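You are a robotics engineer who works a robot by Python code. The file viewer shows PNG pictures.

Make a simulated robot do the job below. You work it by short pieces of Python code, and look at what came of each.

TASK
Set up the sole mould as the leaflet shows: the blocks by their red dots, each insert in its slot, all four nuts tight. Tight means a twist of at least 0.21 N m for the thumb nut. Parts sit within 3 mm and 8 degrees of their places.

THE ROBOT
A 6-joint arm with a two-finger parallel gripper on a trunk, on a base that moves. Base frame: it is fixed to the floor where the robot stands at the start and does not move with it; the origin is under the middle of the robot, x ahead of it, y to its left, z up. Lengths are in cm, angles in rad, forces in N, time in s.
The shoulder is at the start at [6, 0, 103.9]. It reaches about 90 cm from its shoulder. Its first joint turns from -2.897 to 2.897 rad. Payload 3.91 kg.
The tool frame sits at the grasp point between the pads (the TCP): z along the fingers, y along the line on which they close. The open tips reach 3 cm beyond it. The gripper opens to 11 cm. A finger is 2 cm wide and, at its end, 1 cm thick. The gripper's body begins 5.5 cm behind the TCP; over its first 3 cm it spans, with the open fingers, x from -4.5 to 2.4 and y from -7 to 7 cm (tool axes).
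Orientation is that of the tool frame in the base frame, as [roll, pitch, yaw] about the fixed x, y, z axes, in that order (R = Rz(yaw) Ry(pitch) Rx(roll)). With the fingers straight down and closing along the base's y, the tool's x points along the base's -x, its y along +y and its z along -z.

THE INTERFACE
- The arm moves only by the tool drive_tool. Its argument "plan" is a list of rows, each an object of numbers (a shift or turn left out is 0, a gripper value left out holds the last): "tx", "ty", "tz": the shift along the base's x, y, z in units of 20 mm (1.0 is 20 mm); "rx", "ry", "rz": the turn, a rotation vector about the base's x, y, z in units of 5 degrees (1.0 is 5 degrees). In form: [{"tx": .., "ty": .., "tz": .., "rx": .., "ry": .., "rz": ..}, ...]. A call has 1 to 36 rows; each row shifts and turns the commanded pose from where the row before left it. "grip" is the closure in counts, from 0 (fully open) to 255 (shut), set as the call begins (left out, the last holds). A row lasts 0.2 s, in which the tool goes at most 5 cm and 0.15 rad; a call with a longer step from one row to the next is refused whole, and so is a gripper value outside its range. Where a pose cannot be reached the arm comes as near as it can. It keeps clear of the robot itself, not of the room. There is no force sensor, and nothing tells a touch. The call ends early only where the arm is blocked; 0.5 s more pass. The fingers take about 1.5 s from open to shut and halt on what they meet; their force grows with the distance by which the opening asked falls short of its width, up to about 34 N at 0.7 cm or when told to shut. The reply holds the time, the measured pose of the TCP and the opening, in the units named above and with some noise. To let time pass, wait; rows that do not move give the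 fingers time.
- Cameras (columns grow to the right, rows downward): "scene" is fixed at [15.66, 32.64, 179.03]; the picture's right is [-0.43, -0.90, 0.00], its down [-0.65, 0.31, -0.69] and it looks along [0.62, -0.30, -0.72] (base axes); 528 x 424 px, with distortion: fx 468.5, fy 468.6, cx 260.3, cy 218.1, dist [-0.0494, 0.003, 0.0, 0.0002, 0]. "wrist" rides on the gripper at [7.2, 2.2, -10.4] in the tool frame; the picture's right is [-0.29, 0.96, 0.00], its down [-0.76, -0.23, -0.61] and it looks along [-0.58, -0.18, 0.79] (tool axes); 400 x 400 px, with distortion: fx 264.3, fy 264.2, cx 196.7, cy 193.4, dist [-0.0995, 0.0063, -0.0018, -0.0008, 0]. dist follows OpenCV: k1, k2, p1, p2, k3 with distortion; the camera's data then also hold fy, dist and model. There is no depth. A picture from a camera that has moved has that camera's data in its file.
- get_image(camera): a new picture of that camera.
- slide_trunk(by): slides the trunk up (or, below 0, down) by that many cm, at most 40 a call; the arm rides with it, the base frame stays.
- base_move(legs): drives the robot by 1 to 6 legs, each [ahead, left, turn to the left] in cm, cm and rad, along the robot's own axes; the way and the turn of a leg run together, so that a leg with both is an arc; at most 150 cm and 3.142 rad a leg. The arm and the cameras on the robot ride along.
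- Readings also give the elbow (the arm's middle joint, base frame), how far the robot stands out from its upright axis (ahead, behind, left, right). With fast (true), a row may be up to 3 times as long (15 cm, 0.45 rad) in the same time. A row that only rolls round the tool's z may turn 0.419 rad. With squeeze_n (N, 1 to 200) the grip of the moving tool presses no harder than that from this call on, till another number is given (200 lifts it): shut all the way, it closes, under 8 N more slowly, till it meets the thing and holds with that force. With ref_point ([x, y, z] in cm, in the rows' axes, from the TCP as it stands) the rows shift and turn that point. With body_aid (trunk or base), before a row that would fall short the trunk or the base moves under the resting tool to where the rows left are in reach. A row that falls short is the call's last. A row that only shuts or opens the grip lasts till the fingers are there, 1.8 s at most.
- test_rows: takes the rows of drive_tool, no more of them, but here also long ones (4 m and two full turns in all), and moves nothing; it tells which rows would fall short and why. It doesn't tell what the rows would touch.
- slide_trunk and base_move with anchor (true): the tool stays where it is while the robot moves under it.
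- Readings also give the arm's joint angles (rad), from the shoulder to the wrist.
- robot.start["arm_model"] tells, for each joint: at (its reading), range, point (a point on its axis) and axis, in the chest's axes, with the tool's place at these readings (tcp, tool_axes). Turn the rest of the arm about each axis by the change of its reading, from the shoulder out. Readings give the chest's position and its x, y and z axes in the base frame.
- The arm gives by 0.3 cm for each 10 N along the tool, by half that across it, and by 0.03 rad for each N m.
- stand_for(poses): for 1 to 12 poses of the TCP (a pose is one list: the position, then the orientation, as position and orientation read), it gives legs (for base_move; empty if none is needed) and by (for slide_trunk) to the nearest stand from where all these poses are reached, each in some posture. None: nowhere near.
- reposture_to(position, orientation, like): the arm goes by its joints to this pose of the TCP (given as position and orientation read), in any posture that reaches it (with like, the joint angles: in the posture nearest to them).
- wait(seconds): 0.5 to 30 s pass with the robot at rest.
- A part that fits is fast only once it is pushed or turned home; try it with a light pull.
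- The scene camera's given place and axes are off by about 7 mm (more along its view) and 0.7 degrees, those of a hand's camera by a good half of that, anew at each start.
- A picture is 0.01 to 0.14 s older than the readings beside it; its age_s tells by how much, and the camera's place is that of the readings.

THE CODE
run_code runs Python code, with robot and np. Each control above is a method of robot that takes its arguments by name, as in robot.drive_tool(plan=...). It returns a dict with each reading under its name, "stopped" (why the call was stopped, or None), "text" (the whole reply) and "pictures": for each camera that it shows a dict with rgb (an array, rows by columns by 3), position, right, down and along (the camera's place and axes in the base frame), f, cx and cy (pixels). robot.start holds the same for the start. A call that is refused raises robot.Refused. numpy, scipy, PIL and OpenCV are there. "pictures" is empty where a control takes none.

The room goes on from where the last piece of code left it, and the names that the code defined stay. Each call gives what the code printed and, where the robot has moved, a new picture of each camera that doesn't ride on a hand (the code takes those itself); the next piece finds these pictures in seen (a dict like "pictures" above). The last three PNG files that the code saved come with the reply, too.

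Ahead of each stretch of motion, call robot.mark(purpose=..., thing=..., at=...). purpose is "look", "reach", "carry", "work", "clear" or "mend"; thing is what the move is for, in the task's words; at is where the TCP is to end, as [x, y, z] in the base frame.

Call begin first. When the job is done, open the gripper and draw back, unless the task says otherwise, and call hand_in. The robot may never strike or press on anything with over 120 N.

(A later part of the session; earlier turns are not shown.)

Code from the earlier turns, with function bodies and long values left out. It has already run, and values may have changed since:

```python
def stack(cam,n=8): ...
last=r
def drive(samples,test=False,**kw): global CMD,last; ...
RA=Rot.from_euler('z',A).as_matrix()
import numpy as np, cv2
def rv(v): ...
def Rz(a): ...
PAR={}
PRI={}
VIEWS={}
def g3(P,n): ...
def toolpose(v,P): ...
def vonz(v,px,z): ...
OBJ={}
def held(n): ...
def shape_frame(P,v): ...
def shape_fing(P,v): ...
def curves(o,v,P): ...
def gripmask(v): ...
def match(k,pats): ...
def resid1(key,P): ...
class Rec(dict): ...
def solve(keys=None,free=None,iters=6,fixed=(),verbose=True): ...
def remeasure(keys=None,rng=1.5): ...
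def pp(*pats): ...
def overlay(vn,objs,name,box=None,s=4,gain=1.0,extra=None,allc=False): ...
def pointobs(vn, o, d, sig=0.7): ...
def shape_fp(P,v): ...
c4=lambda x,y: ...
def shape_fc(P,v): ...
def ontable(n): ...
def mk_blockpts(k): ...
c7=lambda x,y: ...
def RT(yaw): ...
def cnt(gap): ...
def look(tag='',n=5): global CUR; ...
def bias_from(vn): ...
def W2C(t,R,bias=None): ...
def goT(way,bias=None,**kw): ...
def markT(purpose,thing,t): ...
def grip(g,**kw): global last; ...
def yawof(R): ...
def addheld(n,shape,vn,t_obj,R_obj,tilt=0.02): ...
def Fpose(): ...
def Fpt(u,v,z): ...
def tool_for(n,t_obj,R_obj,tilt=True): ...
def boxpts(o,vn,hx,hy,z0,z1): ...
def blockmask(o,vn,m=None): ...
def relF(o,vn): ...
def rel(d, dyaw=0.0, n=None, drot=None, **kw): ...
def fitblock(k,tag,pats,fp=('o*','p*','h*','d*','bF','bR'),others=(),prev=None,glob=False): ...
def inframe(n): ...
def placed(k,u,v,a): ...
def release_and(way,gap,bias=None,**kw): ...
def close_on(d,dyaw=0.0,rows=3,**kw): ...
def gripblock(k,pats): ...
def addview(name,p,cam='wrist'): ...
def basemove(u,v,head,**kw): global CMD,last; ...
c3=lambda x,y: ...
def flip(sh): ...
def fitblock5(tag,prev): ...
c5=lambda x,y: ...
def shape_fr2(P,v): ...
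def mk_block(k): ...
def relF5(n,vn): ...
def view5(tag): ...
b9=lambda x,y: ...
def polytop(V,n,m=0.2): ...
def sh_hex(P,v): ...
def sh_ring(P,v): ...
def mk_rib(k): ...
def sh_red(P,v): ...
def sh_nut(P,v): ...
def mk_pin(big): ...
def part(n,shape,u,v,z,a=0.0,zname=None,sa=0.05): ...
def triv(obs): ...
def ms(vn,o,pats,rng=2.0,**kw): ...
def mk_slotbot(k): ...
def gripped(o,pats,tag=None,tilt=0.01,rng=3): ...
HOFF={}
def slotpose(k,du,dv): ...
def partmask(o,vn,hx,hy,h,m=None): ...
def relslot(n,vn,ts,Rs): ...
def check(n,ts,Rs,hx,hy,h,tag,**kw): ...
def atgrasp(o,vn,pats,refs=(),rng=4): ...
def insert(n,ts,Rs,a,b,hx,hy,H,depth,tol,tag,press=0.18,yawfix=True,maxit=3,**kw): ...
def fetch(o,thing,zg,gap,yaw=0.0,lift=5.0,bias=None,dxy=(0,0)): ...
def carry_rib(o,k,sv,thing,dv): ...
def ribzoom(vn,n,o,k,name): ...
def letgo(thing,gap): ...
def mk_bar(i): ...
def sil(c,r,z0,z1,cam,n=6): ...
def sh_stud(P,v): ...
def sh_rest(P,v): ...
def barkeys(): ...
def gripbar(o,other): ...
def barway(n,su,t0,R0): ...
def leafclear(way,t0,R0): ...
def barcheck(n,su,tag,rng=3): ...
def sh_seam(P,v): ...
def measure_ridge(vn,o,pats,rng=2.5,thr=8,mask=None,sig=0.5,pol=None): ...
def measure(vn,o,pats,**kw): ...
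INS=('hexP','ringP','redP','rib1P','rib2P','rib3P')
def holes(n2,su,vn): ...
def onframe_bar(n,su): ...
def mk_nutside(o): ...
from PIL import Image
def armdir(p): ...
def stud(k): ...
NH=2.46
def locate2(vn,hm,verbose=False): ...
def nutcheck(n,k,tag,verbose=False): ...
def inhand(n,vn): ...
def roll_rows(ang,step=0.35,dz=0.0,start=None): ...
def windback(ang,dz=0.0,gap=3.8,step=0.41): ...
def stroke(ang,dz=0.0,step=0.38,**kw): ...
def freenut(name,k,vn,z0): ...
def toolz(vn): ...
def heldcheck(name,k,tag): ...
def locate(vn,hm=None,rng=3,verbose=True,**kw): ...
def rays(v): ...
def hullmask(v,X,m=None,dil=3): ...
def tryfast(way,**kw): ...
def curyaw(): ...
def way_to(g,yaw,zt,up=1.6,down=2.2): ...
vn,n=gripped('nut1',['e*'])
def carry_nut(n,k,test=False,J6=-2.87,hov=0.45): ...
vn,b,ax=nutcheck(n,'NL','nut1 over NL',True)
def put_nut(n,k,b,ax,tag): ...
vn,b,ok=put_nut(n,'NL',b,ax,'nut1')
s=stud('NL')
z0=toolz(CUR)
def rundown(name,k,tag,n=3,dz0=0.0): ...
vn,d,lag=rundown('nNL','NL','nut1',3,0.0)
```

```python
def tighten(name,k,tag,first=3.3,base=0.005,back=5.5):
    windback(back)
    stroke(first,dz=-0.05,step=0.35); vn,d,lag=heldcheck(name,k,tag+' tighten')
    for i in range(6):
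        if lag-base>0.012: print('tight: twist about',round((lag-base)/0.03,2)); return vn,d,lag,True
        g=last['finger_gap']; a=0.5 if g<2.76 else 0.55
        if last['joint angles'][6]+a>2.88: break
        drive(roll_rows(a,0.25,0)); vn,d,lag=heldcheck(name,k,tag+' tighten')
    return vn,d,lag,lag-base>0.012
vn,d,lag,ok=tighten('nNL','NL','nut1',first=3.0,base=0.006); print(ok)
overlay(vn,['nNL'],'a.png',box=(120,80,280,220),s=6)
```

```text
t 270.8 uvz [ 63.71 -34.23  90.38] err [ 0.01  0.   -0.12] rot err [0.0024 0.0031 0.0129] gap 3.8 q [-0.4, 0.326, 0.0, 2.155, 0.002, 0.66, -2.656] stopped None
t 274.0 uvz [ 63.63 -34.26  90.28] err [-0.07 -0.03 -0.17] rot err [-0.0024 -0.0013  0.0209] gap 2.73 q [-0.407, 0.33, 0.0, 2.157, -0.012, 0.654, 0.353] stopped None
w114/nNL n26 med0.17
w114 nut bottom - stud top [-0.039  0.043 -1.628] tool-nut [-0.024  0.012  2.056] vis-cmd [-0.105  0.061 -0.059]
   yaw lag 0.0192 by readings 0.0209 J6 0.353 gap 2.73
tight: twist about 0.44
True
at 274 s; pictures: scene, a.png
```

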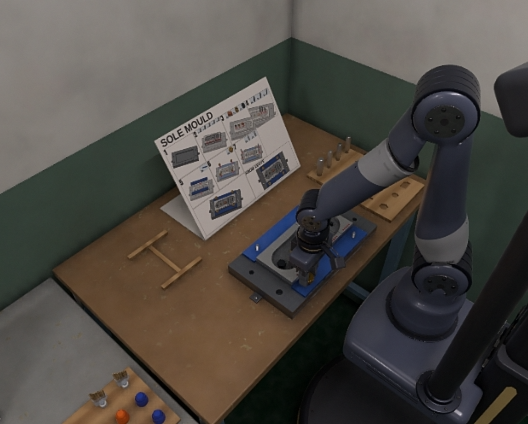

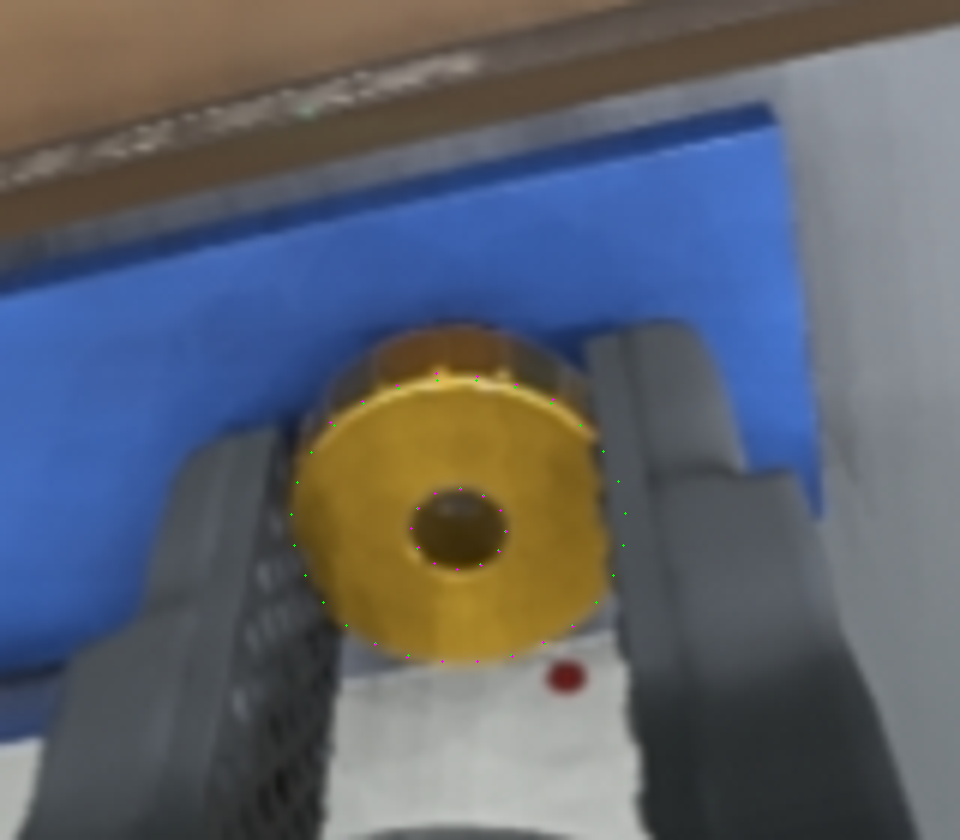

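```python
drive(roll_rows(0.17,0.2,0)); vn,d,lag=heldcheck('nNL','NL','nut1 tighten2')
a=overlay('w114',[],None,box=(140,100,260,220),s=7); b_=overlay(vn,[],None,box=(140,100,260,220),s=7); Image.fromarray(np.hstack([a,b_])).save('a.png')
```

```text
t 274.7 uvz [ 63.8  -34.24  90.41] err [ 0.11 -0.   -0.04] rot err [-0.0049 -0.0071  0.0178] gap 2.8 q [-0.407, 0.328, 0.0, 2.157, -0.019, 0.649, 0.531] stopped None
w115/nNL n26 med0.18
w115 nut bottom - stud top [-0.05   0.051 -1.6  ] tool-nut [ 0.139 -0.006  2.034] vis-cmd [ 0.048  0.051 -0.053]
   yaw lag 0.019 by readings 0.0182 J6 0.531 gap 2.8
at 275 s; pictures: scene, a.png
```

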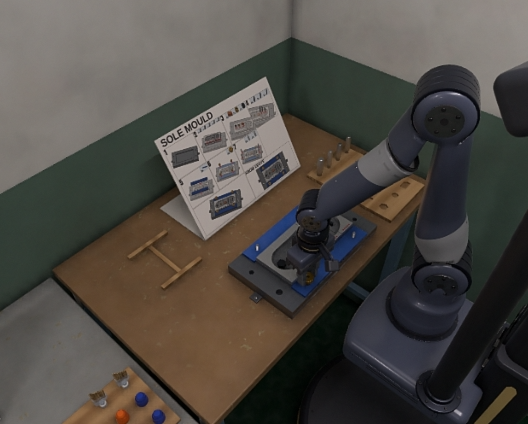

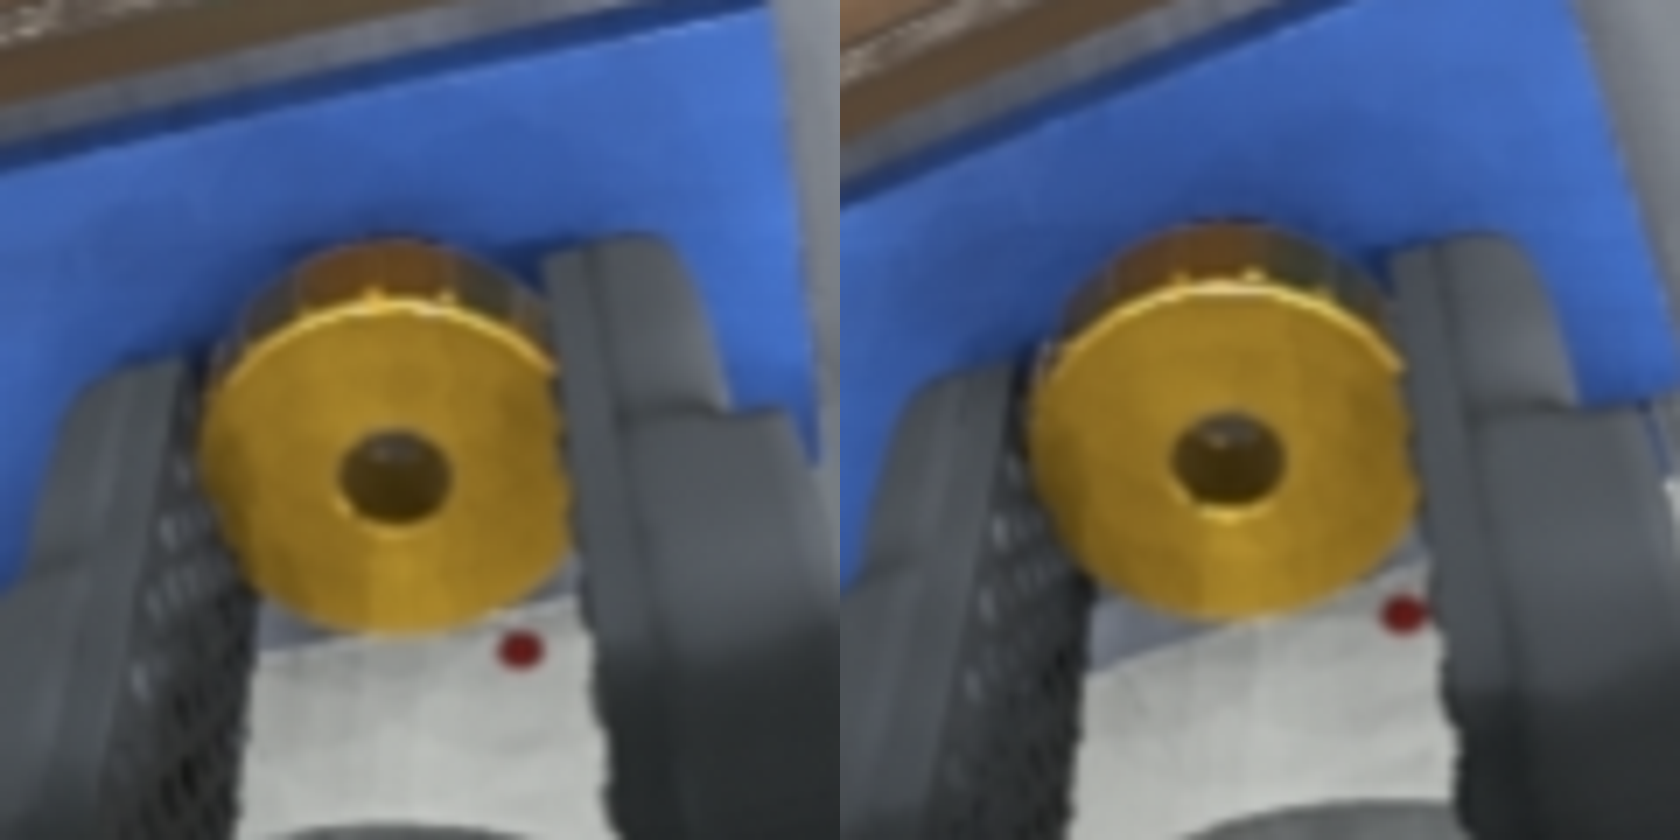

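```python
NUTS_ON=['nFR','nNL']
BIAS=[np.array([-0.04,-0.04,0.03]),rv(np.array([0.002,0.002,0.0]))]
g=np.array([PAR['nut2_u'],PAR['nut2_v'],PAR['nut_z']+2.25])
way=way_to(g,0.785,94.5); goT(way,test=True)
letgo('thumb nut',4.2)
markT('reach','thumb nut',g); goT(way,vmax=4.2,wmax=0.148)
vn=look('nut2 at grasp'); d,R=atgrasp('nut2',vn,['e*'],refs=('nut3',))
overlay(vn,['nut2','nut3','pin0','pin1','pin2','pin3'],'a.png',s=3)
```

```text
15 every row is in reach
t 275.3 uvz [ 63.72 -34.2   90.48] err [0.02 0.03 0.03] rot err [-0.0062 -0.01    0.0078] gap 4.21 q [-0.41, 0.328, 0.0, 2.157, -0.019, 0.651, 0.545] stopped None
t 279.6 uvz [ 79.42 -81.43  87.68] err [-0.02  0.13  0.04] rot err [ 0.0051 -0.0062  0.0076] gap 4.21 q [0.738, 0.927, 0.0, 1.187, 0.01, 1.021, -1.534] stopped None
w116/nut2 n40 med0.23  w116/nut3 n40 med0.24
tool-part [0.063 0.026 2.235] yaw 0.7942 part yaw 0.0 vis-cmd [ 0.023 -0.014  0.015]
at 280 s; pictures: scene, a.png
```

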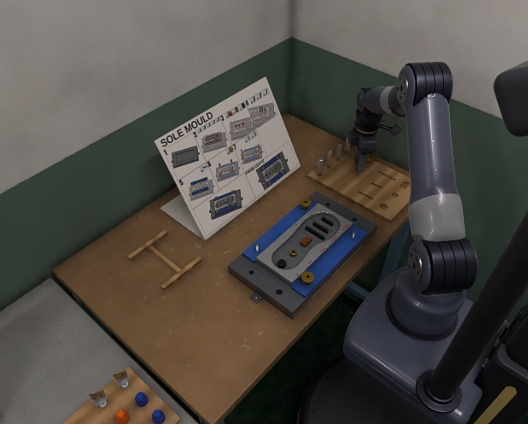

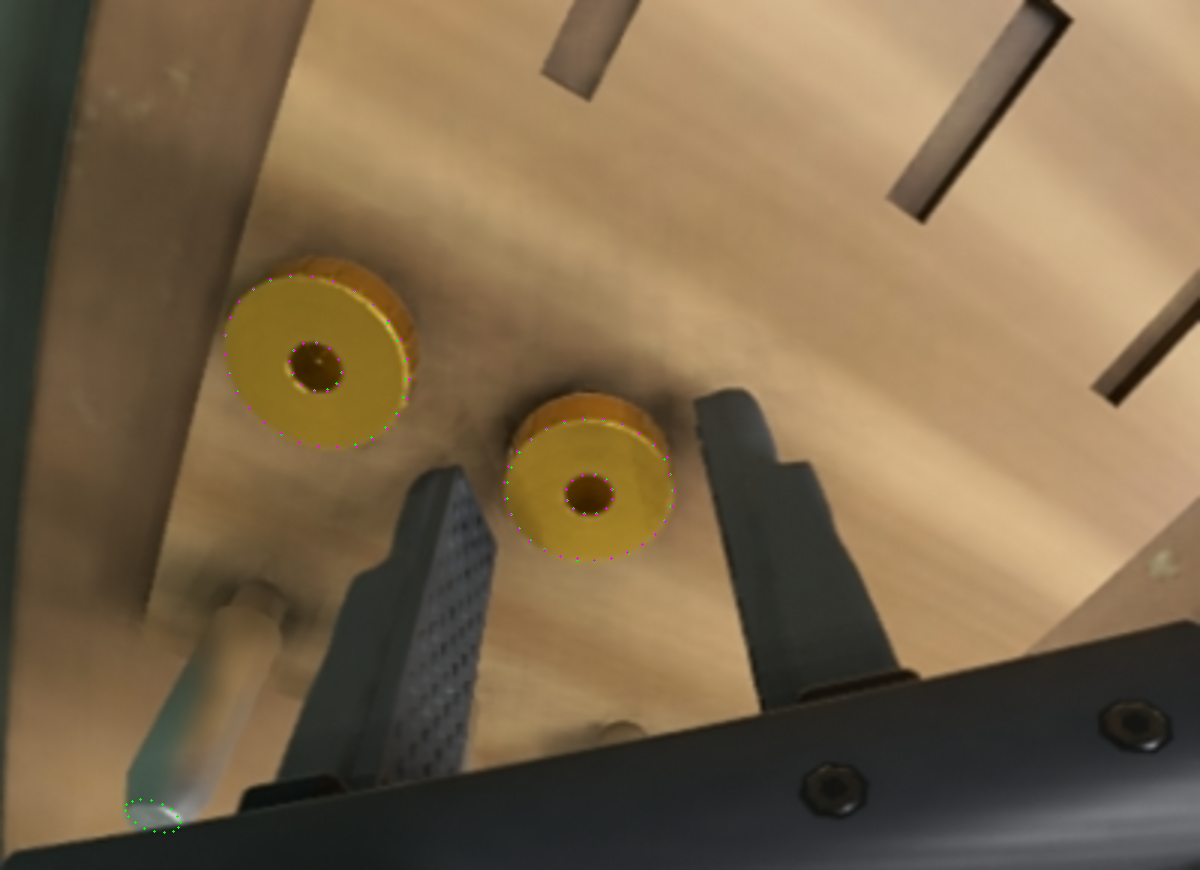

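```python
measure(vn,'pin3',['e*'],rng=2); solve([(vn,'pin3')],free=['pin3_u','pin3_v']); print(PAR['pin3_u'],PAR['pin3_v'])
close_on((0,0,0.0),rows=1)
vn=look('nut2 gripped')
def gripped_round(o,vn,pats=['e*'],tz=None,rng=3):
    n='H'+o+vn; tb,Rb=OBJ[o][1](PAR,None); t,R=toolpose(VIEWS[vn],PAR)
    addheld(n,OBJ[o][0],vn,tb,Rz(yawof(R)),tilt=0.004); HOFF[n]=0
    PRI[n+'_tz']=(PAR[n+'_tz'] if tz is None else tz,0.04); PRI[n+'_ty']=(0,0.05); PAR[n+'_ty']=0
    measure(vn,n,pats,rng=rng); solve([(vn,n)],free=[n+'*'],verbose=False); remeasure([(vn,n)],1.2); solve([(vn,n)],free=[n+'*'])
    print(n,'in hand',g3(PAR,n+'_t').round(3),g3(PAR,n+'_r').round(4)); return n
n=gripped_round('nut2',vn,tz=d[2])
BIAS=[np.array([0.0,0.04,0.06]),rv(np.array([0.002,0.004,0.0]))]
carry_nut(n,'FL',test=True)
carry_nut(n,'FL')
vn,b,ax=nutcheck(n,'FL','nut2 over FL',True); print(inhand(n,vn))
overlay(vn,['F2','ST',n,'SE']+['Q%d'%k for k in range(1,6)]+list(INS),'a.png',s=3)
overlay(vn,['ST',n],'b.png',box=(150,70,260,200),s=7,allc=True)
```

```text
w116/pin3 n8 med0.31
87.22745669155223 -86.37586937276474
t 280.4 uvz [ 79.41 -81.42  87.72] err [-0.03  0.14  0.08] rot err [ 0.0051 -0.0062  0.0076] gap 2.91 q [0.738, 0.927, 0.0, 1.187, 0.01, 1.021, -1.534] stopped None
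w117/Hnut2w117 n26 med0.15
Hnut2w117 in hand [0.098 0.017 2.225] [0.003  0.0079 0.0005]
19 every row is in reach
t 285.1 uvz [ 79.85 -33.99  92.51] err [ 0.08  0.3  -0.07] rot err [0.0014 0.005  0.0045] gap 2.91 q [-0.255, 0.586, 0.0, 1.639, 0.0, 0.918, -2.857] stopped None
w118/F2 n16 med0.24  w118/Q1 n9 med0.94  w118/Q2 n8 med0.02  w118/Q3 n12 med0.27  w118/hexP n9 med0.58  w118/ringP n10 med0.52  w118/redP n29 med0.42  w118/SE n31 med0.19
w118 nut bottom - stud top [0.177 0.24  0.442] axis [-0.0071  0.0074] vis-cmd [0.161 0.308 0.052] yaw err 0.004 J6 -2.857 gap 2.91
[0.047 0.004 2.213]
at 285 s; pictures: scene, a.png, b.png
```

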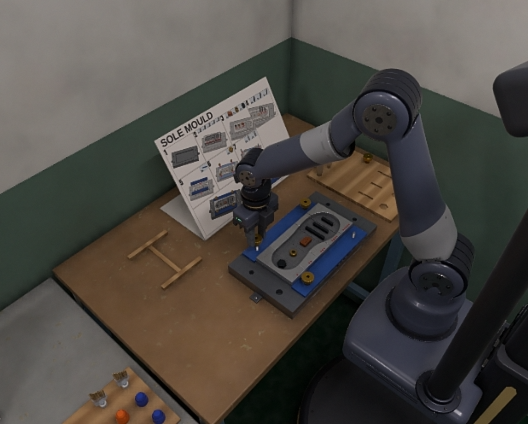

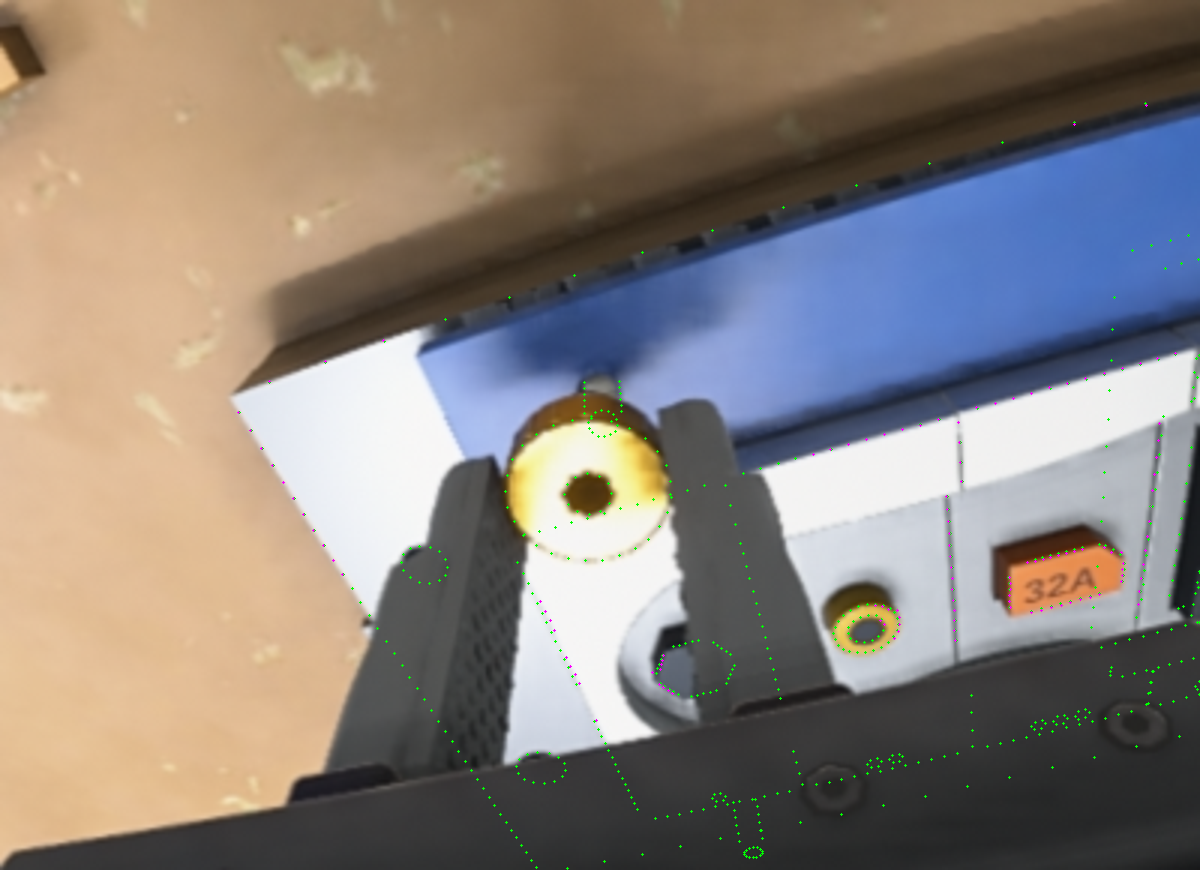

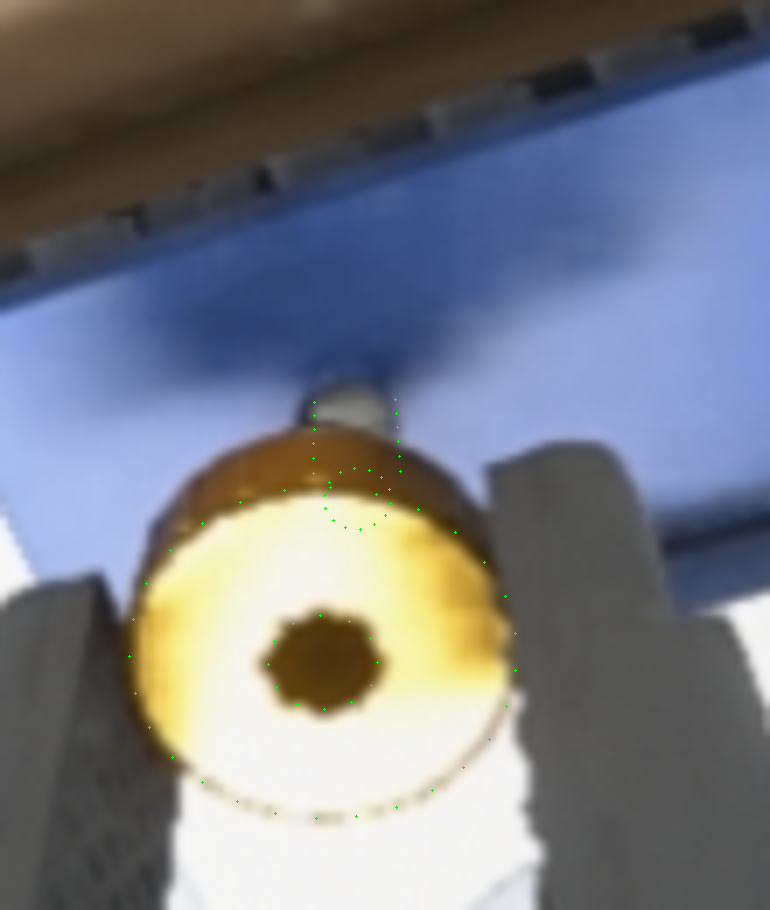

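```python
PAR[n+'_tx']=0.06; PAR[n+'_rx']=PAR[n+'_ry']=0.0
s=stud('FL'); tn,Rn=OBJ[n][1](PAR,VIEWS[vn]); b=tn-NH*Rn[:,2]-s; print(b)
vn,b,ok=put_nut(n,'FL',b,Rn[:,2],'nut2'); print(ok)
overlay(vn,['ST',n],'b.png',box=(150,70,260,200),s=7,allc=True)
```

```text
[0.11979961 0.24929893 0.44188342]
t 285.9 uvz [ 79.65 -34.27  92.29] err [-0.01  0.23 -0.04] rot err [-0.0006  0.0051  0.0045] gap 2.91 q [-0.248, 0.585, 0.0, 1.649, 0.0, 0.908, -2.864] stopped None
w119 nut bottom - stud top [-0.076 -0.102  0.179] axis [0.0008 0.0051] vis-cmd [0.073 0.185 0.031] yaw err 0.0048 J6 -2.864 gap 2.91
t 287.0 uvz [ 79.66 -34.23  91.55] err [-0.07  0.19 -0.15] rot err [0.0014 0.005  0.0045] gap 2.91 q [-0.25, 0.599, 0.0, 1.653, 0.002, 0.892, -2.864] stopped None
w120 nut bottom - stud top [-0.03  -0.048 -0.488] axis [0.001  0.0038] vis-cmd [ 0.055  0.147 -0.007] yaw err 0.0037 J6 -2.864 gap 2.91
t 287.8 uvz [ 79.71 -34.23  91.2 ] err [-0.01  0.19  0.31] rot err [0.0026 0.003  0.0045] gap 2.91 q [-0.248, 0.611, 0.0, 1.655, 0.003, 0.876, -2.868] stopped None
w121 nut bottom - stud top [ 0.025 -0.017 -0.99 ] axis [-0.0002  0.0015] vis-cmd [0.105 0.166 0.309] yaw err 0.0038 J6 -2.868 gap 2.91
True
at 288 s; pictures: scene, b.png
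```

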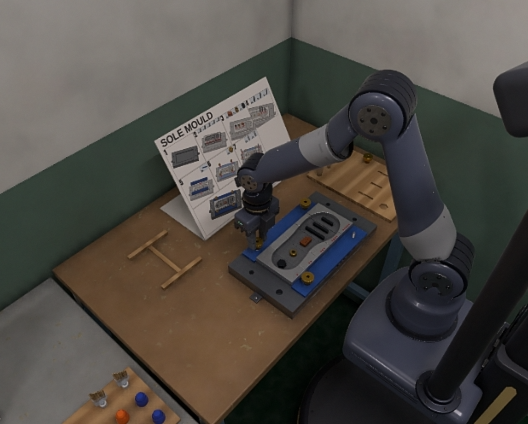

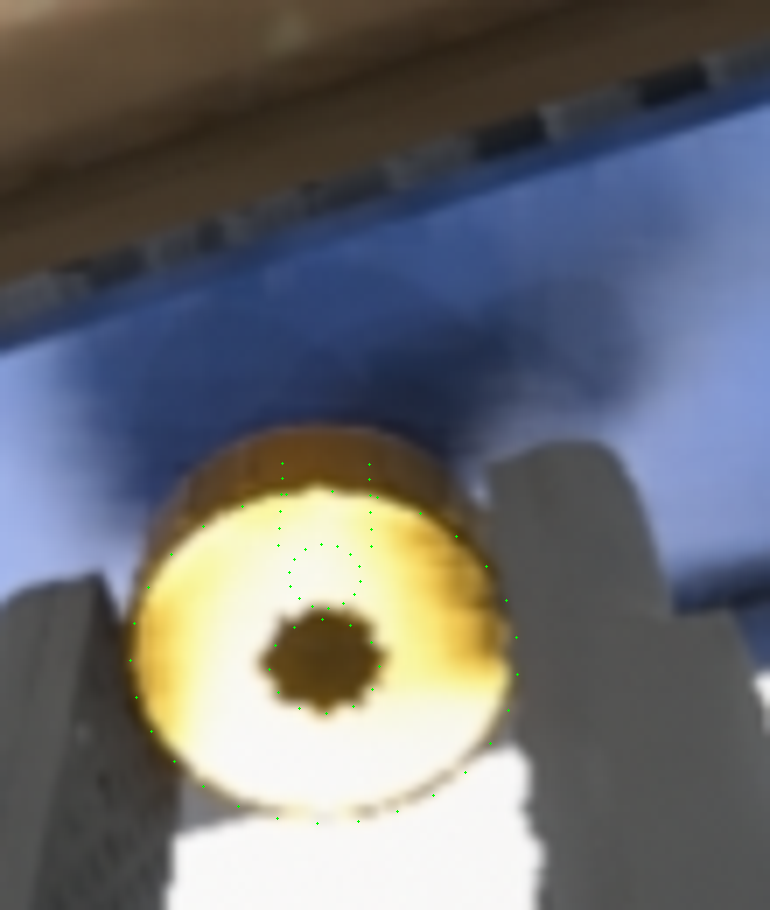

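```python
def first_stroke(name,k,tag):
    s=stud(k); markT('work','thumb nut',toolpose(VIEWS[CUR],PAR)[0]-[0,0,0.55]); z0=toolz(CUR)
    drive(roll_rows(5.72,0.38,0.0)); part(name,sh_nut,s[0],s[1],s[2]+NH-1.17)
    vn,d,lag=heldcheck(name,k,tag+' stroke1'); print('tool sank',z0-toolz(vn)); return vn,d,lag,z0-toolz(vn)
def rundown(name,k,tag,n=3,dz0=0.0):
    for i in range(n):
        windback(5.5,dz=dz0 if i==0 else 0.0)
        stroke(5.5,dz=-0.11); PAR[name+'_z']-=0.11
        vn,d,lag=heldcheck(name,k,tag+' stroke%d'%(i+2))
        if lag>0.013 or last['finger_gap']>2.79 or d[2]<1.95 or d[2]>2.55 or np.hypot(d[0],d[1])>0.35: print('stop'); break
    return vn,d,lag
vn,d,lag,sank=first_stroke('nFL','FL','nut2')
if sank>0.05:
    vn,d,lag=rundown('nFL','FL','nut2',3,dz0=max(0,round(bias_from(vn)[0][2]-0.05,2)))
overlay(vn,['nFL'],'a.png',box=(120,80,280,220),s=6)
```

```text
t 291.7 uvz [ 79.77 -34.35  91.04] err [0.05 0.07 0.15] rot err [0.001  0.0069 0.0093] gap 2.91 q [-0.248, 0.614, 0.0, 1.653, 0.002, 0.878, 2.848] stopped None
w122/nFL n25 med0.20
w122 nut bottom - stud top [-0.012  0.006 -1.185] tool-nut [-0.02  -0.035  2.283] vis-cmd [0.107 0.13  0.173]
   yaw lag 0.0082 by readings 0.0096 J6 2.848 gap 2.91
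tool sank 0.13586123164900243
t 295.5 uvz [ 79.63 -34.36  90.9 ] err [-0.09  0.06 -0.11] rot err [0.0038 0.0046 0.0075] gap 3.79 q [-0.248, 0.614, 0.0, 1.658, 0.002, 0.867, -2.651] stopped None
t 299.7 uvz [ 79.7  -34.28  90.66] err [-0.02  0.14 -0.24] rot err [ 0.0039  0.0098 -0.0007] gap 2.91 q [-0.244, 0.62, 0.0, 1.655, 0.007, 0.873, 2.852] stopped None
w123/nFL n26 med0.19
w123 nut bottom - stud top [-0.015  0.005 -1.322] tool-nut [-0.022 -0.052  2.192] vis-cmd [ 0.102  0.112 -0.065]
   yaw lag -0.0001 by readings -0.0004 J6 2.852 gap 2.91
stop
at 300 s; pictures: scene, a.png
```

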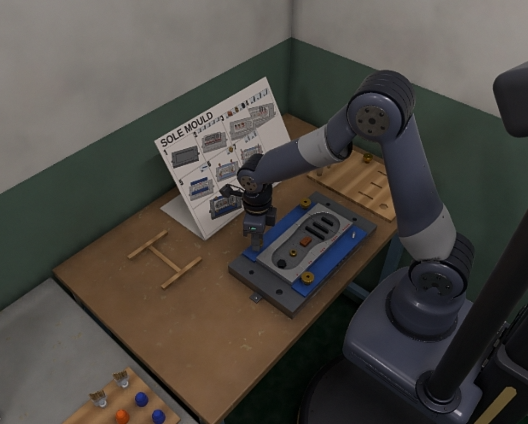

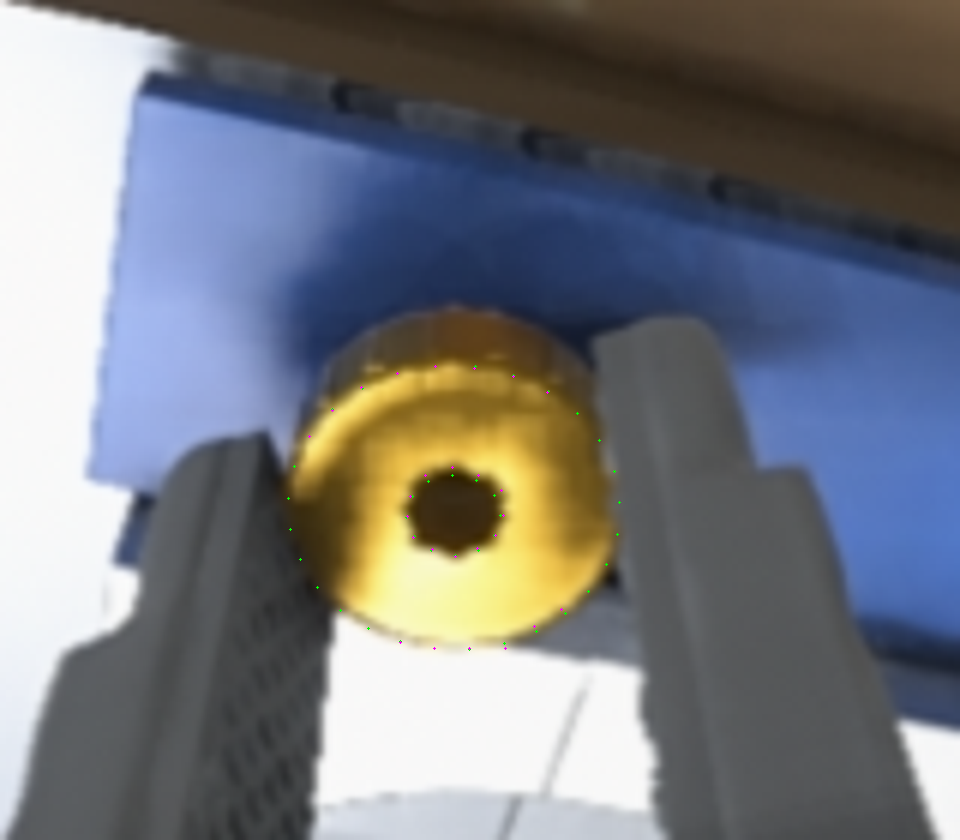

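```python
def rundown(name,k,tag,angs,dz0=0.0):
    for i,a in enumerate(angs):
        windback(a,dz=dz0 if i==0 else 0.0)
        stroke(a,dz=-0.11); PAR[name+'_z']-=0.11
        vn,d,lag=heldcheck(name,k,tag+' stroke')
        if lag>0.014 or d[2]<1.95 or d[2]>2.55 or np.hypot(d[0],d[1])>0.35: print('stop'); break
    return vn,d,lag
vn,d,lag=rundown('nFL','FL','nut2',[5.72,5.5])
overlay(vn,['nFL'],'a.png',box=(120,80,280,220),s=6)
```

```text
t 303.6 uvz [ 79.71 -34.42  90.88] err [-0.01  0.   -0.02] rot err [0.0056 0.0049 0.0075] gap 3.77 q [-0.246, 0.614, 0.0, 1.66, 0.002, 0.867, -2.873] stopped None
t 307.8 uvz [ 79.71 -34.22  90.54] err [-0.02  0.2  -0.25] rot err [0.002  0.011  0.0083] gap 2.7 q [-0.248, 0.623, 0.0, 1.651, 0.003, 0.873, 2.848] stopped None
w124/nFL n23 med0.24
w124 nut bottom - stud top [-0.    -0.004 -1.416] tool-nut [0.038 0.003 2.163] vis-cmd [ 0.177  0.158 -0.08 ]
   yaw lag 0.009 by readings 0.0084 J6 2.848 gap 2.7
t 311.8 uvz [ 79.83 -34.25  90.6 ] err [ 0.11  0.17 -0.19] rot err [0.0045 0.0116 0.0125] gap 3.79 q [-0.244, 0.623, 0.0, 1.655, 0.007, 0.869, -2.662] stopped None
t 316.1 uvz [ 79.66 -34.27  90.53] err [-0.06  0.15 -0.15] rot err [0.0012 0.0105 0.0063] gap 2.69 q [-0.246, 0.625, 0.0, 1.655, 0.003, 0.869, 2.848] stopped None
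w125/nFL n25 med0.54
w125 nut bottom - stud top [-0.019  0.023 -1.573] tool-nut [ 0.02  -0.033  2.222] vis-cmd [ 0.141  0.149 -0.067]
   yaw lag 0.0077 by readings 0.0073 J6 2.848 gap 2.69
at 316 s; pictures: scene, a.png
```

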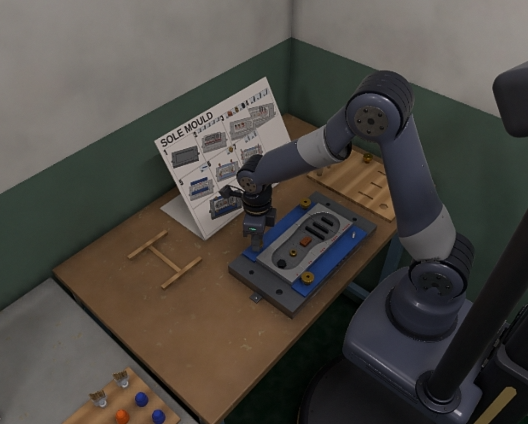

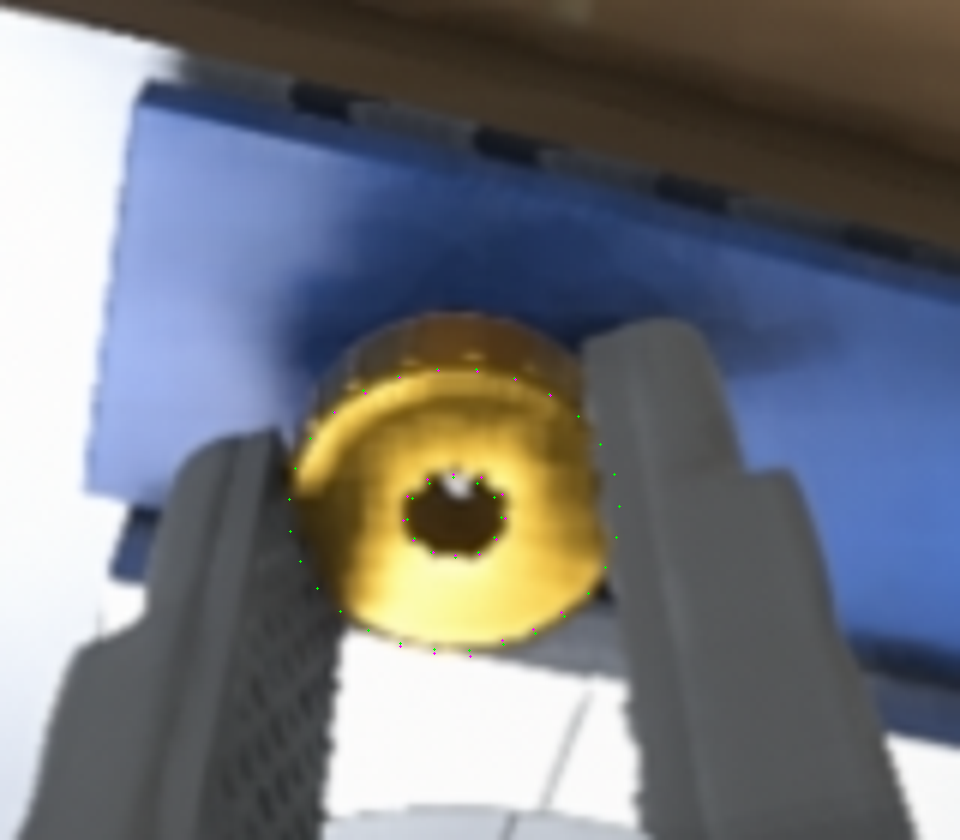

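```python
def tighten(name,k,tag,first=3.0,base=0.006,back=5.5):
    windback(back)
    stroke(first,dz=-0.04,step=0.35); vn,d,lag=heldcheck(name,k,tag+' tighten')
    for i in range(5):
        g=last['finger_gap']; hi=lag-base>0.0095
        if hi and g>=2.77: print('tight: twist about',round((lag-base)/0.03,2)); return vn,d,lag,True
        a=0.17 if hi else (0.6 if g<2.73 else (0.3 if g<2.8 else 0.48))
        if last['joint angles'][6]+a>2.88: break
        drive(roll_rows(a,0.25,0)); vn,d,lag=heldcheck(name,k,tag+' tighten')
    return vn,d,lag,False
vn,d,lag,ok=tighten('nFL','FL','nut2',first=3.0,base=0.006); print(ok)
overlay(vn,['nFL'],'a.png',box=(120,80,280,220),s=6)
```

```text
t 320.1 uvz [ 79.75 -34.49  90.53] err [ 0.02 -0.07 -0.15] rot err [0.012  0.0046 0.0105] gap 3.81 q [-0.243, 0.62, 0.0, 1.663, 0.012, 0.857, -2.665] stopped None
t 323.0 uvz [ 79.76 -34.21  90.49] err [ 0.04  0.21 -0.15] rot err [-0.0072 -0.0122  0.0284] gap 2.73 q [-0.255, 0.618, 0.0, 1.667, -0.014, 0.841, 0.347] stopped None
w126/nFL n25 med0.23
w126 nut bottom - stud top [-0.042  0.054 -1.573] tool-nut [0.04  0.003 2.141] vis-cmd [ 0.138  0.216 -0.108]
   yaw lag 0.0291 by readings 0.0281 J6 0.347 gap 2.73
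t 323.9 uvz [ 79.66 -34.25  90.48] err [-0.06  0.18 -0.16] rot err [-0.0059 -0.0073  0.0254] gap 2.81 q [-0.255, 0.62, 0.0, 1.667, -0.014, 0.845, 0.52] stopped None
w127/nFL n26 med0.29
w127 nut bottom - stud top [-0.031  0.052 -1.602] tool-nut [-0.087  0.029  2.156] vis-cmd [ 0.022  0.24  -0.123]
   yaw lag 0.0259 by readings 0.0254 J6 0.52 gap 2.81
tight: twist about 0.66
True
at 324 s; pictures: scene, a.png
```

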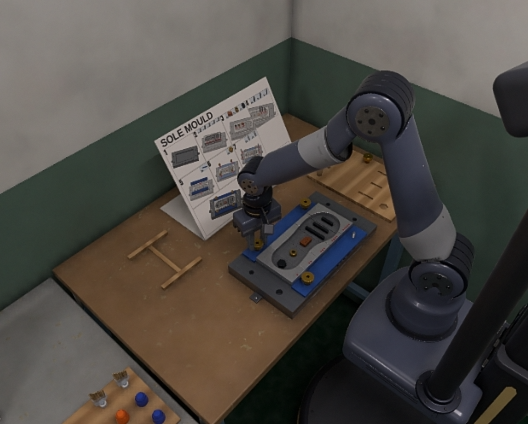

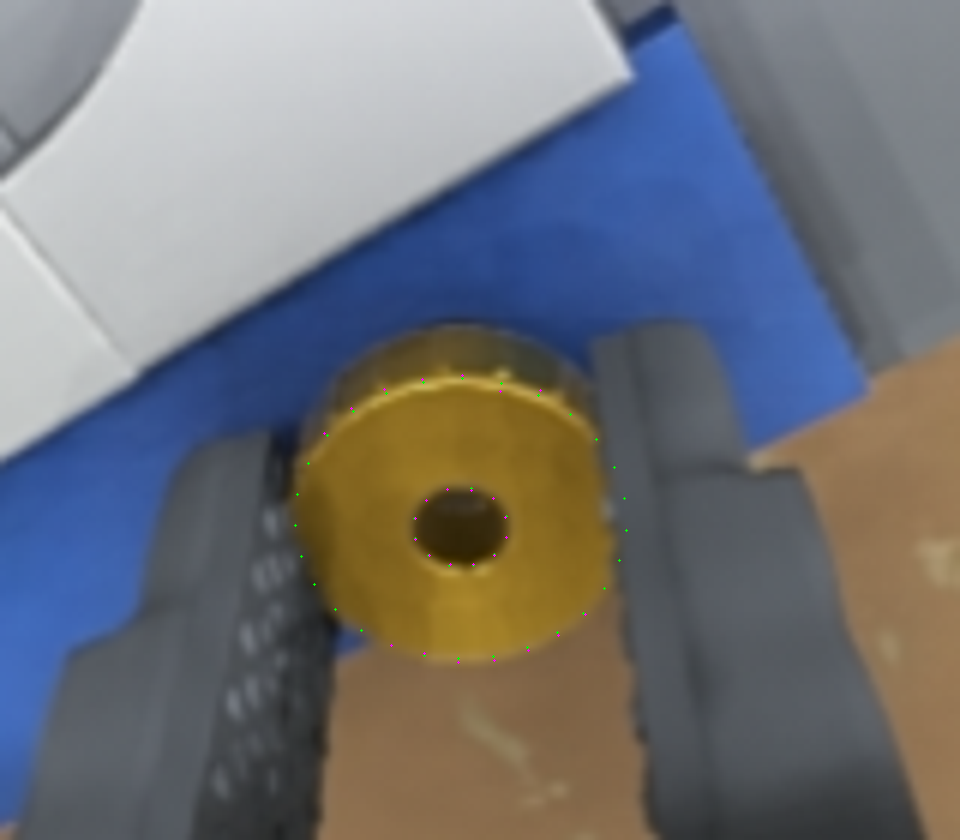

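```python
am=robot.start['arm_model']; print(am)
p=stack('scene',8); addview('sFL',p,'scene'); v=VIEWS['sFL']
def armpts(q,cp,ca):
    J=am['joints'] if isinstance(am,dict) and 'joints' in am else None
    R=np.eye(3); t=np.zeros(3); out=[]
    for j,qq in zip(J,q):
        pt=R@np.array(j['point'])+t; ax=R@np.array(j['axis']); out.append((pt,ax))
        Q=rv(ax*(qq-j['at'])); R=Q@R; t=Q@(t-pt)+pt
    tcp=R@np.array(am['tcp'])+t; C=np.array(ca).T
    f=lambda x:RA.T@(C@x+np.array(cp))
    return [(f(a),RA.T@C@b) for a,b in out],f(tcp)
try:
    JJ,tcp=armpts(last['joint angles'],last['chest position'],last['chest axes'])
    for a,b in JJ: print(a.round(1),b.round(2))
    print(tcp)
except Exception as e: print('err',e)
overlay('sFL',[],'a.png',box=(200,110,340,270),s=7,gain=1.8)
```

```text
{'at': [0.85364, -0.00419, 0.0, 1.70013, 0.0, 1.44566, -0.85364], 'range': [[-2.86234, 2.86234], [-1.46608, 2.05949], [0.0, 0.0], [0.03491, 2.6529], [-2.86234, 2.86234], [-2.00713, 2.00713], [-3.00197, 3.00197]], 'point': [[6.0, -0.01, -16.55], [6.0, -0.01, 0.02], [5.97, 0.02, 10.94], [3.93, 2.36, 36.4], [10.69, -5.4, 32.08], [25.59, -22.48, 29.23], [25.59, -22.48, 22.23]], 'axis': [[0.0, 0.0001, -1.0], [0.7537, 0.6573, 0.0001], [0.0, 0.0, 0.0], [0.7537, 0.6573, 0.0001], [0.6521, -0.7478, -0.1249], [0.7537, 0.6573, 0.0], [0.0, 0.0001, -1.0]], 'slides': [False, False, False, False, False, False, False], 'tcp': [25.59, -22.48, 8.73], 'tool_axes': [[-1.0, 0.0, 0.0], [0.0, 1.0, 0.0001], [0.0, 0.0001, -1.0]]}
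err 'NoneType' object is not iterable
at 324 s; pictures: a.png
```

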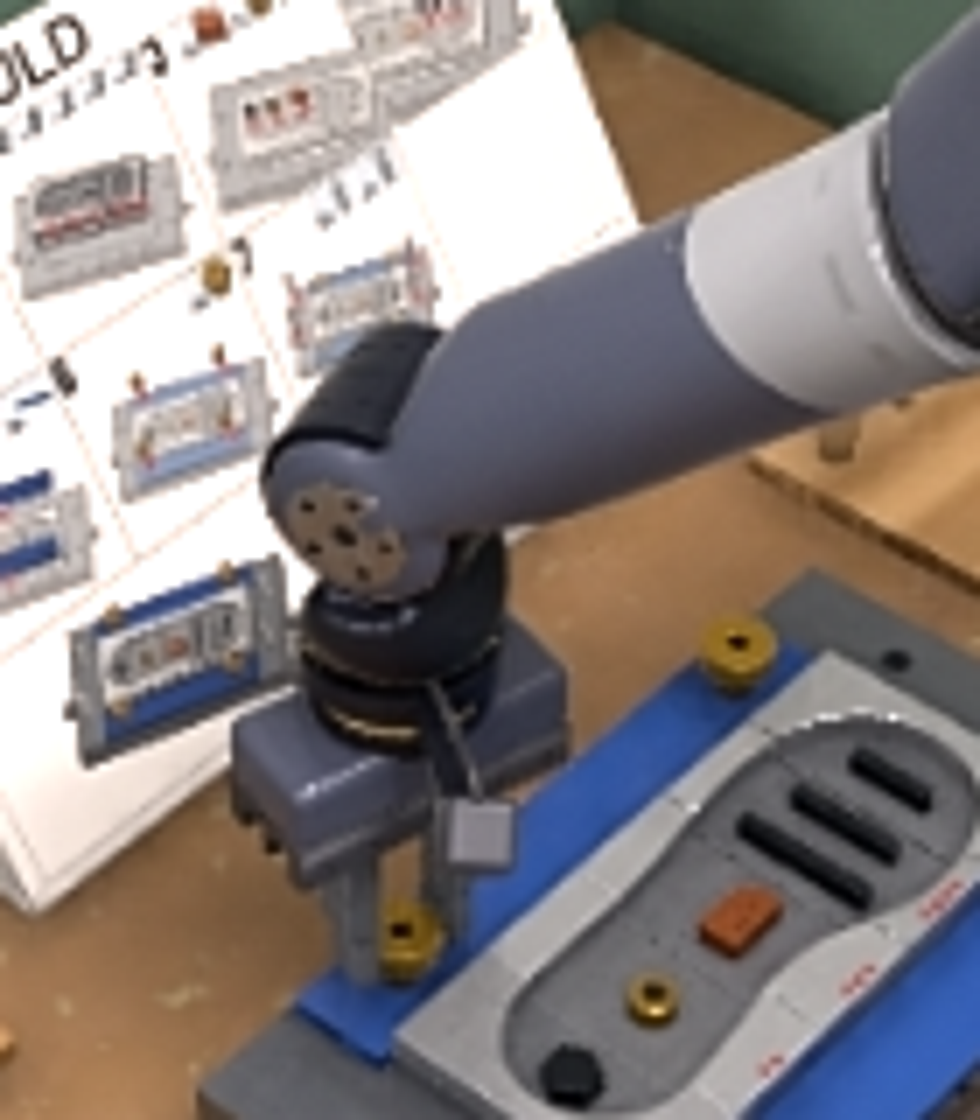

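```python
NUTS_ON=['nFR','nNL','nFL']
print('wall/table line',vonz(VIEWS['w116'],[(29,10),(20,70),(8,160)],81.96).round(2))
BIAS=[np.array([0.0,-0.04,0.03]),rv(np.array([0.002,0.0,0.0]))]
g=np.array([PAR['nut3_u'],PAR['nut3_v'],PAR['nut_z']+2.25])
t0,R0=toolpose(VIEWS[CUR],PAR); y0=yawof(R0); yw=-np.pi/2; Y=lambda f:RT(y0+(yw-y0)*f)
way=[(t0+[0,0,1.6],Y(0)),(t0+[0,-2,3.2],Y(0.08)),(np.array([79.7,-55,94.6]),Y(0.55)),(np.array([79.5,-74,94.0]),Y(1)),(g+[0,2.2,4.2],Y(1)),(g+[0,0,2.2],Y(1)),(g,Y(1))]
goT(way,test=True)
letgo('thumb nut',4.2)
markT('reach','thumb nut',g); goT(way,vmax=4.0,wmax=0.148)
vn=look('nut3 at grasp'); d,R=atgrasp('nut3',vn,['e*'],refs=())
overlay(vn,['nut3','pin0','pin1','pin2','pin3'],'a.png',s=3)
```

```text
wall/table line [[ 77.15 -92.59  81.96]
 [ 80.49 -92.51  81.96]
 [ 87.33 -92.56  81.96]]
16 every row is in reach
t 324.6 uvz [ 79.73 -34.52  90.42] err [ 0.01 -0.1  -0.22] rot err [-0.0069 -0.007   0.0074] gap 4.21 q [-0.253, 0.62, 0.0, 1.667, -0.014, 0.846, 0.536] stopped None
t 329.1 uvz [ 79.41 -86.38  87.61] err [ 0.02  0.19 -0.03] rot err [-0.0031  0.0086  0.0132] gap 4.21 q [0.796, 1.014, 0.0, 1.016, -0.009, 1.114, 0.77] stopped None
w128/nut3 n39 med0.35
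tool-part [-0.003  0.134  2.168] yaw -1.5582 part yaw 0.0 vis-cmd [-0.003  0.094 -0.052]
at 329 s; pictures: scene, a.png
```

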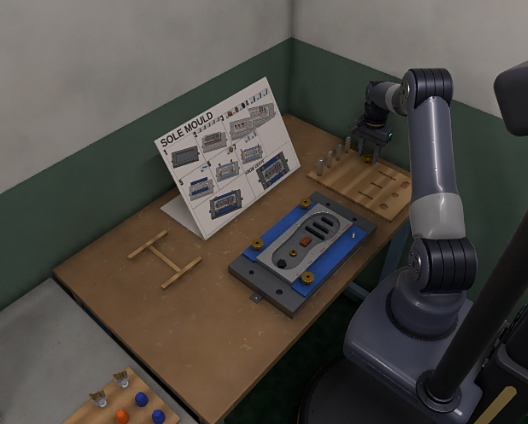

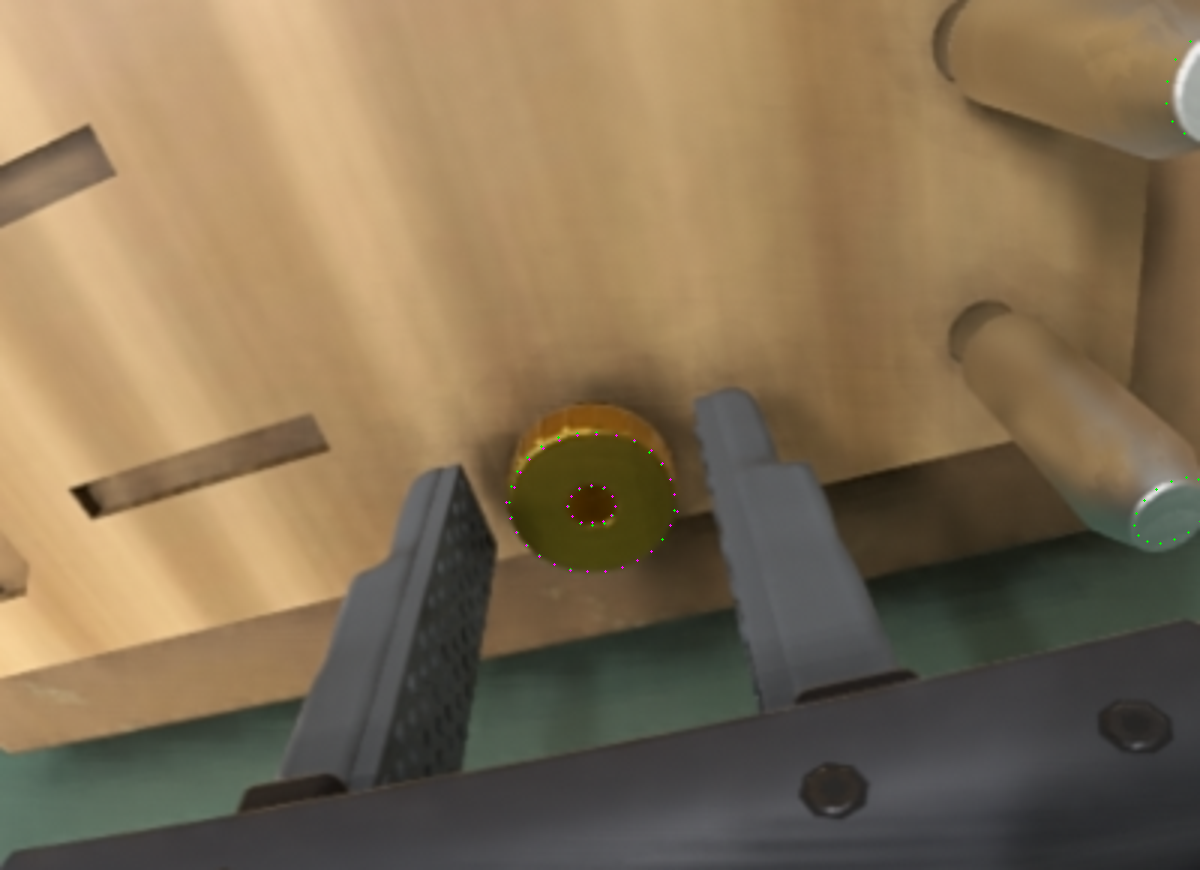

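```python
close_on((0,-0.03,0.0),rows=1)
vn=look('nut3 gripped'); n=gripped_round('nut3',vn,tz=d[2])
BIAS=[np.array([0.04,0.05,0.03]),rv(np.array([0.002,0.003,0.0]))]
k='NR'; s=stud(k); yw=armdir(s)+2.87-0.018
t0,R0=toolpose(VIEWS[CUR],PAR); y0=yawof(R0); g=s+[0,0,NH+0.45]-RT(yw)@g3(PAR,n+'_t'); Y=lambda f:RT(y0+(yw-y0)*f); zt=g[2]+2.2
a=t0+[-1.0,4.0,0]; P=lambda f,z:np.r_[a[:2]+(g[:2]-a[:2])*f,z]
way=[(t0+[0,0,2.0],R0),(P(0,zt-2.0),Y(0.03)),(P(0.25,zt),Y(0.28)),(P(0.6,zt),Y(0.62)),(P(0.94,zt-0.4),Y(0.97)),(g+[0,0,0.7],Y(1)),(g,Y(1))]
goT(way,test=True,vmax=4.0,wmax=0.148)
```

```text
t 330.0 uvz [ 79.36 -86.56  87.63] err [-0.03  0.05 -0.01] rot err [-0.006   0.0006  0.0092] gap 2.89 q [0.798, 1.011, 0.0, 1.023, -0.007, 1.103, 0.768] stopped None
w129/Hnut3w129 n22 med0.32
Hnut3w129 in hand [-0.065 -0.01   2.202] [ 0.0006  0.0094 -0.0009]
31 every row is in reach
at 330 s; pictures: scene
```

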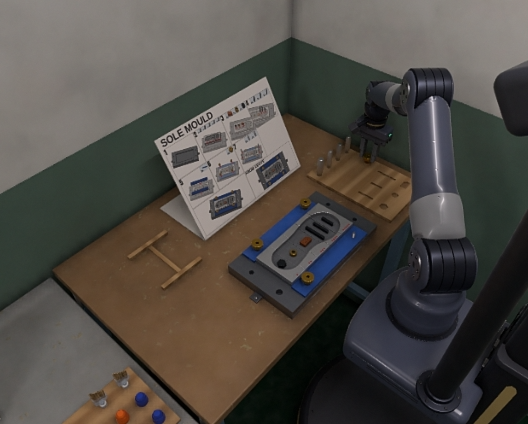

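```python
markT('carry','thumb nut',g-[0,0,1.45]); goT(way,vmax=4.0,wmax=0.148)
vn,b,ax=nutcheck(n,'NR','nut3 over NR',True); print(inhand(n,vn))
overlay(vn,['F2','ST',n,'SE']+['Q%d'%k for k in range(1,6)]+list(INS),'a.png',s=3)
overlay(vn,['ST',n],'b.png',box=(150,70,260,200),s=7,allc=True)
```

```text
t 337.2 uvz [ 63.54 -54.01  92.42] err [-0.08  0.39 -0.16] rot err [0.0067 0.0033 0.0054] gap 2.89 q [0.361, 0.257, 0.0, 2.15, 0.007, 0.737, -2.875] stopped None
w130/F2 n19 med0.14  w130/Q2 n3 med0.23  w130/Q3 n6 med0.16  w130/Q4 n8 med0.44  w130/Q5 n28 med0.54  w130/hexP n14 med0.33  w130/ringP n34 med0.39  w130/redP n29 med0.40  w130/rib1P n31 med0.65  w130/rib2P n34 med0.37  w130/rib3P n33 med0.51  w130/SE n30 med0.28
w130 nut bottom - stud top [0.043 0.156 0.312] axis [-0.0084  0.0034] vis-cmd [ 0.061  0.209 -0.108] yaw err 0.008 J6 -2.875 gap 2.89
[-0.119 -0.013  2.318]
at 337 s; pictures: scene, a.png, b.png
```

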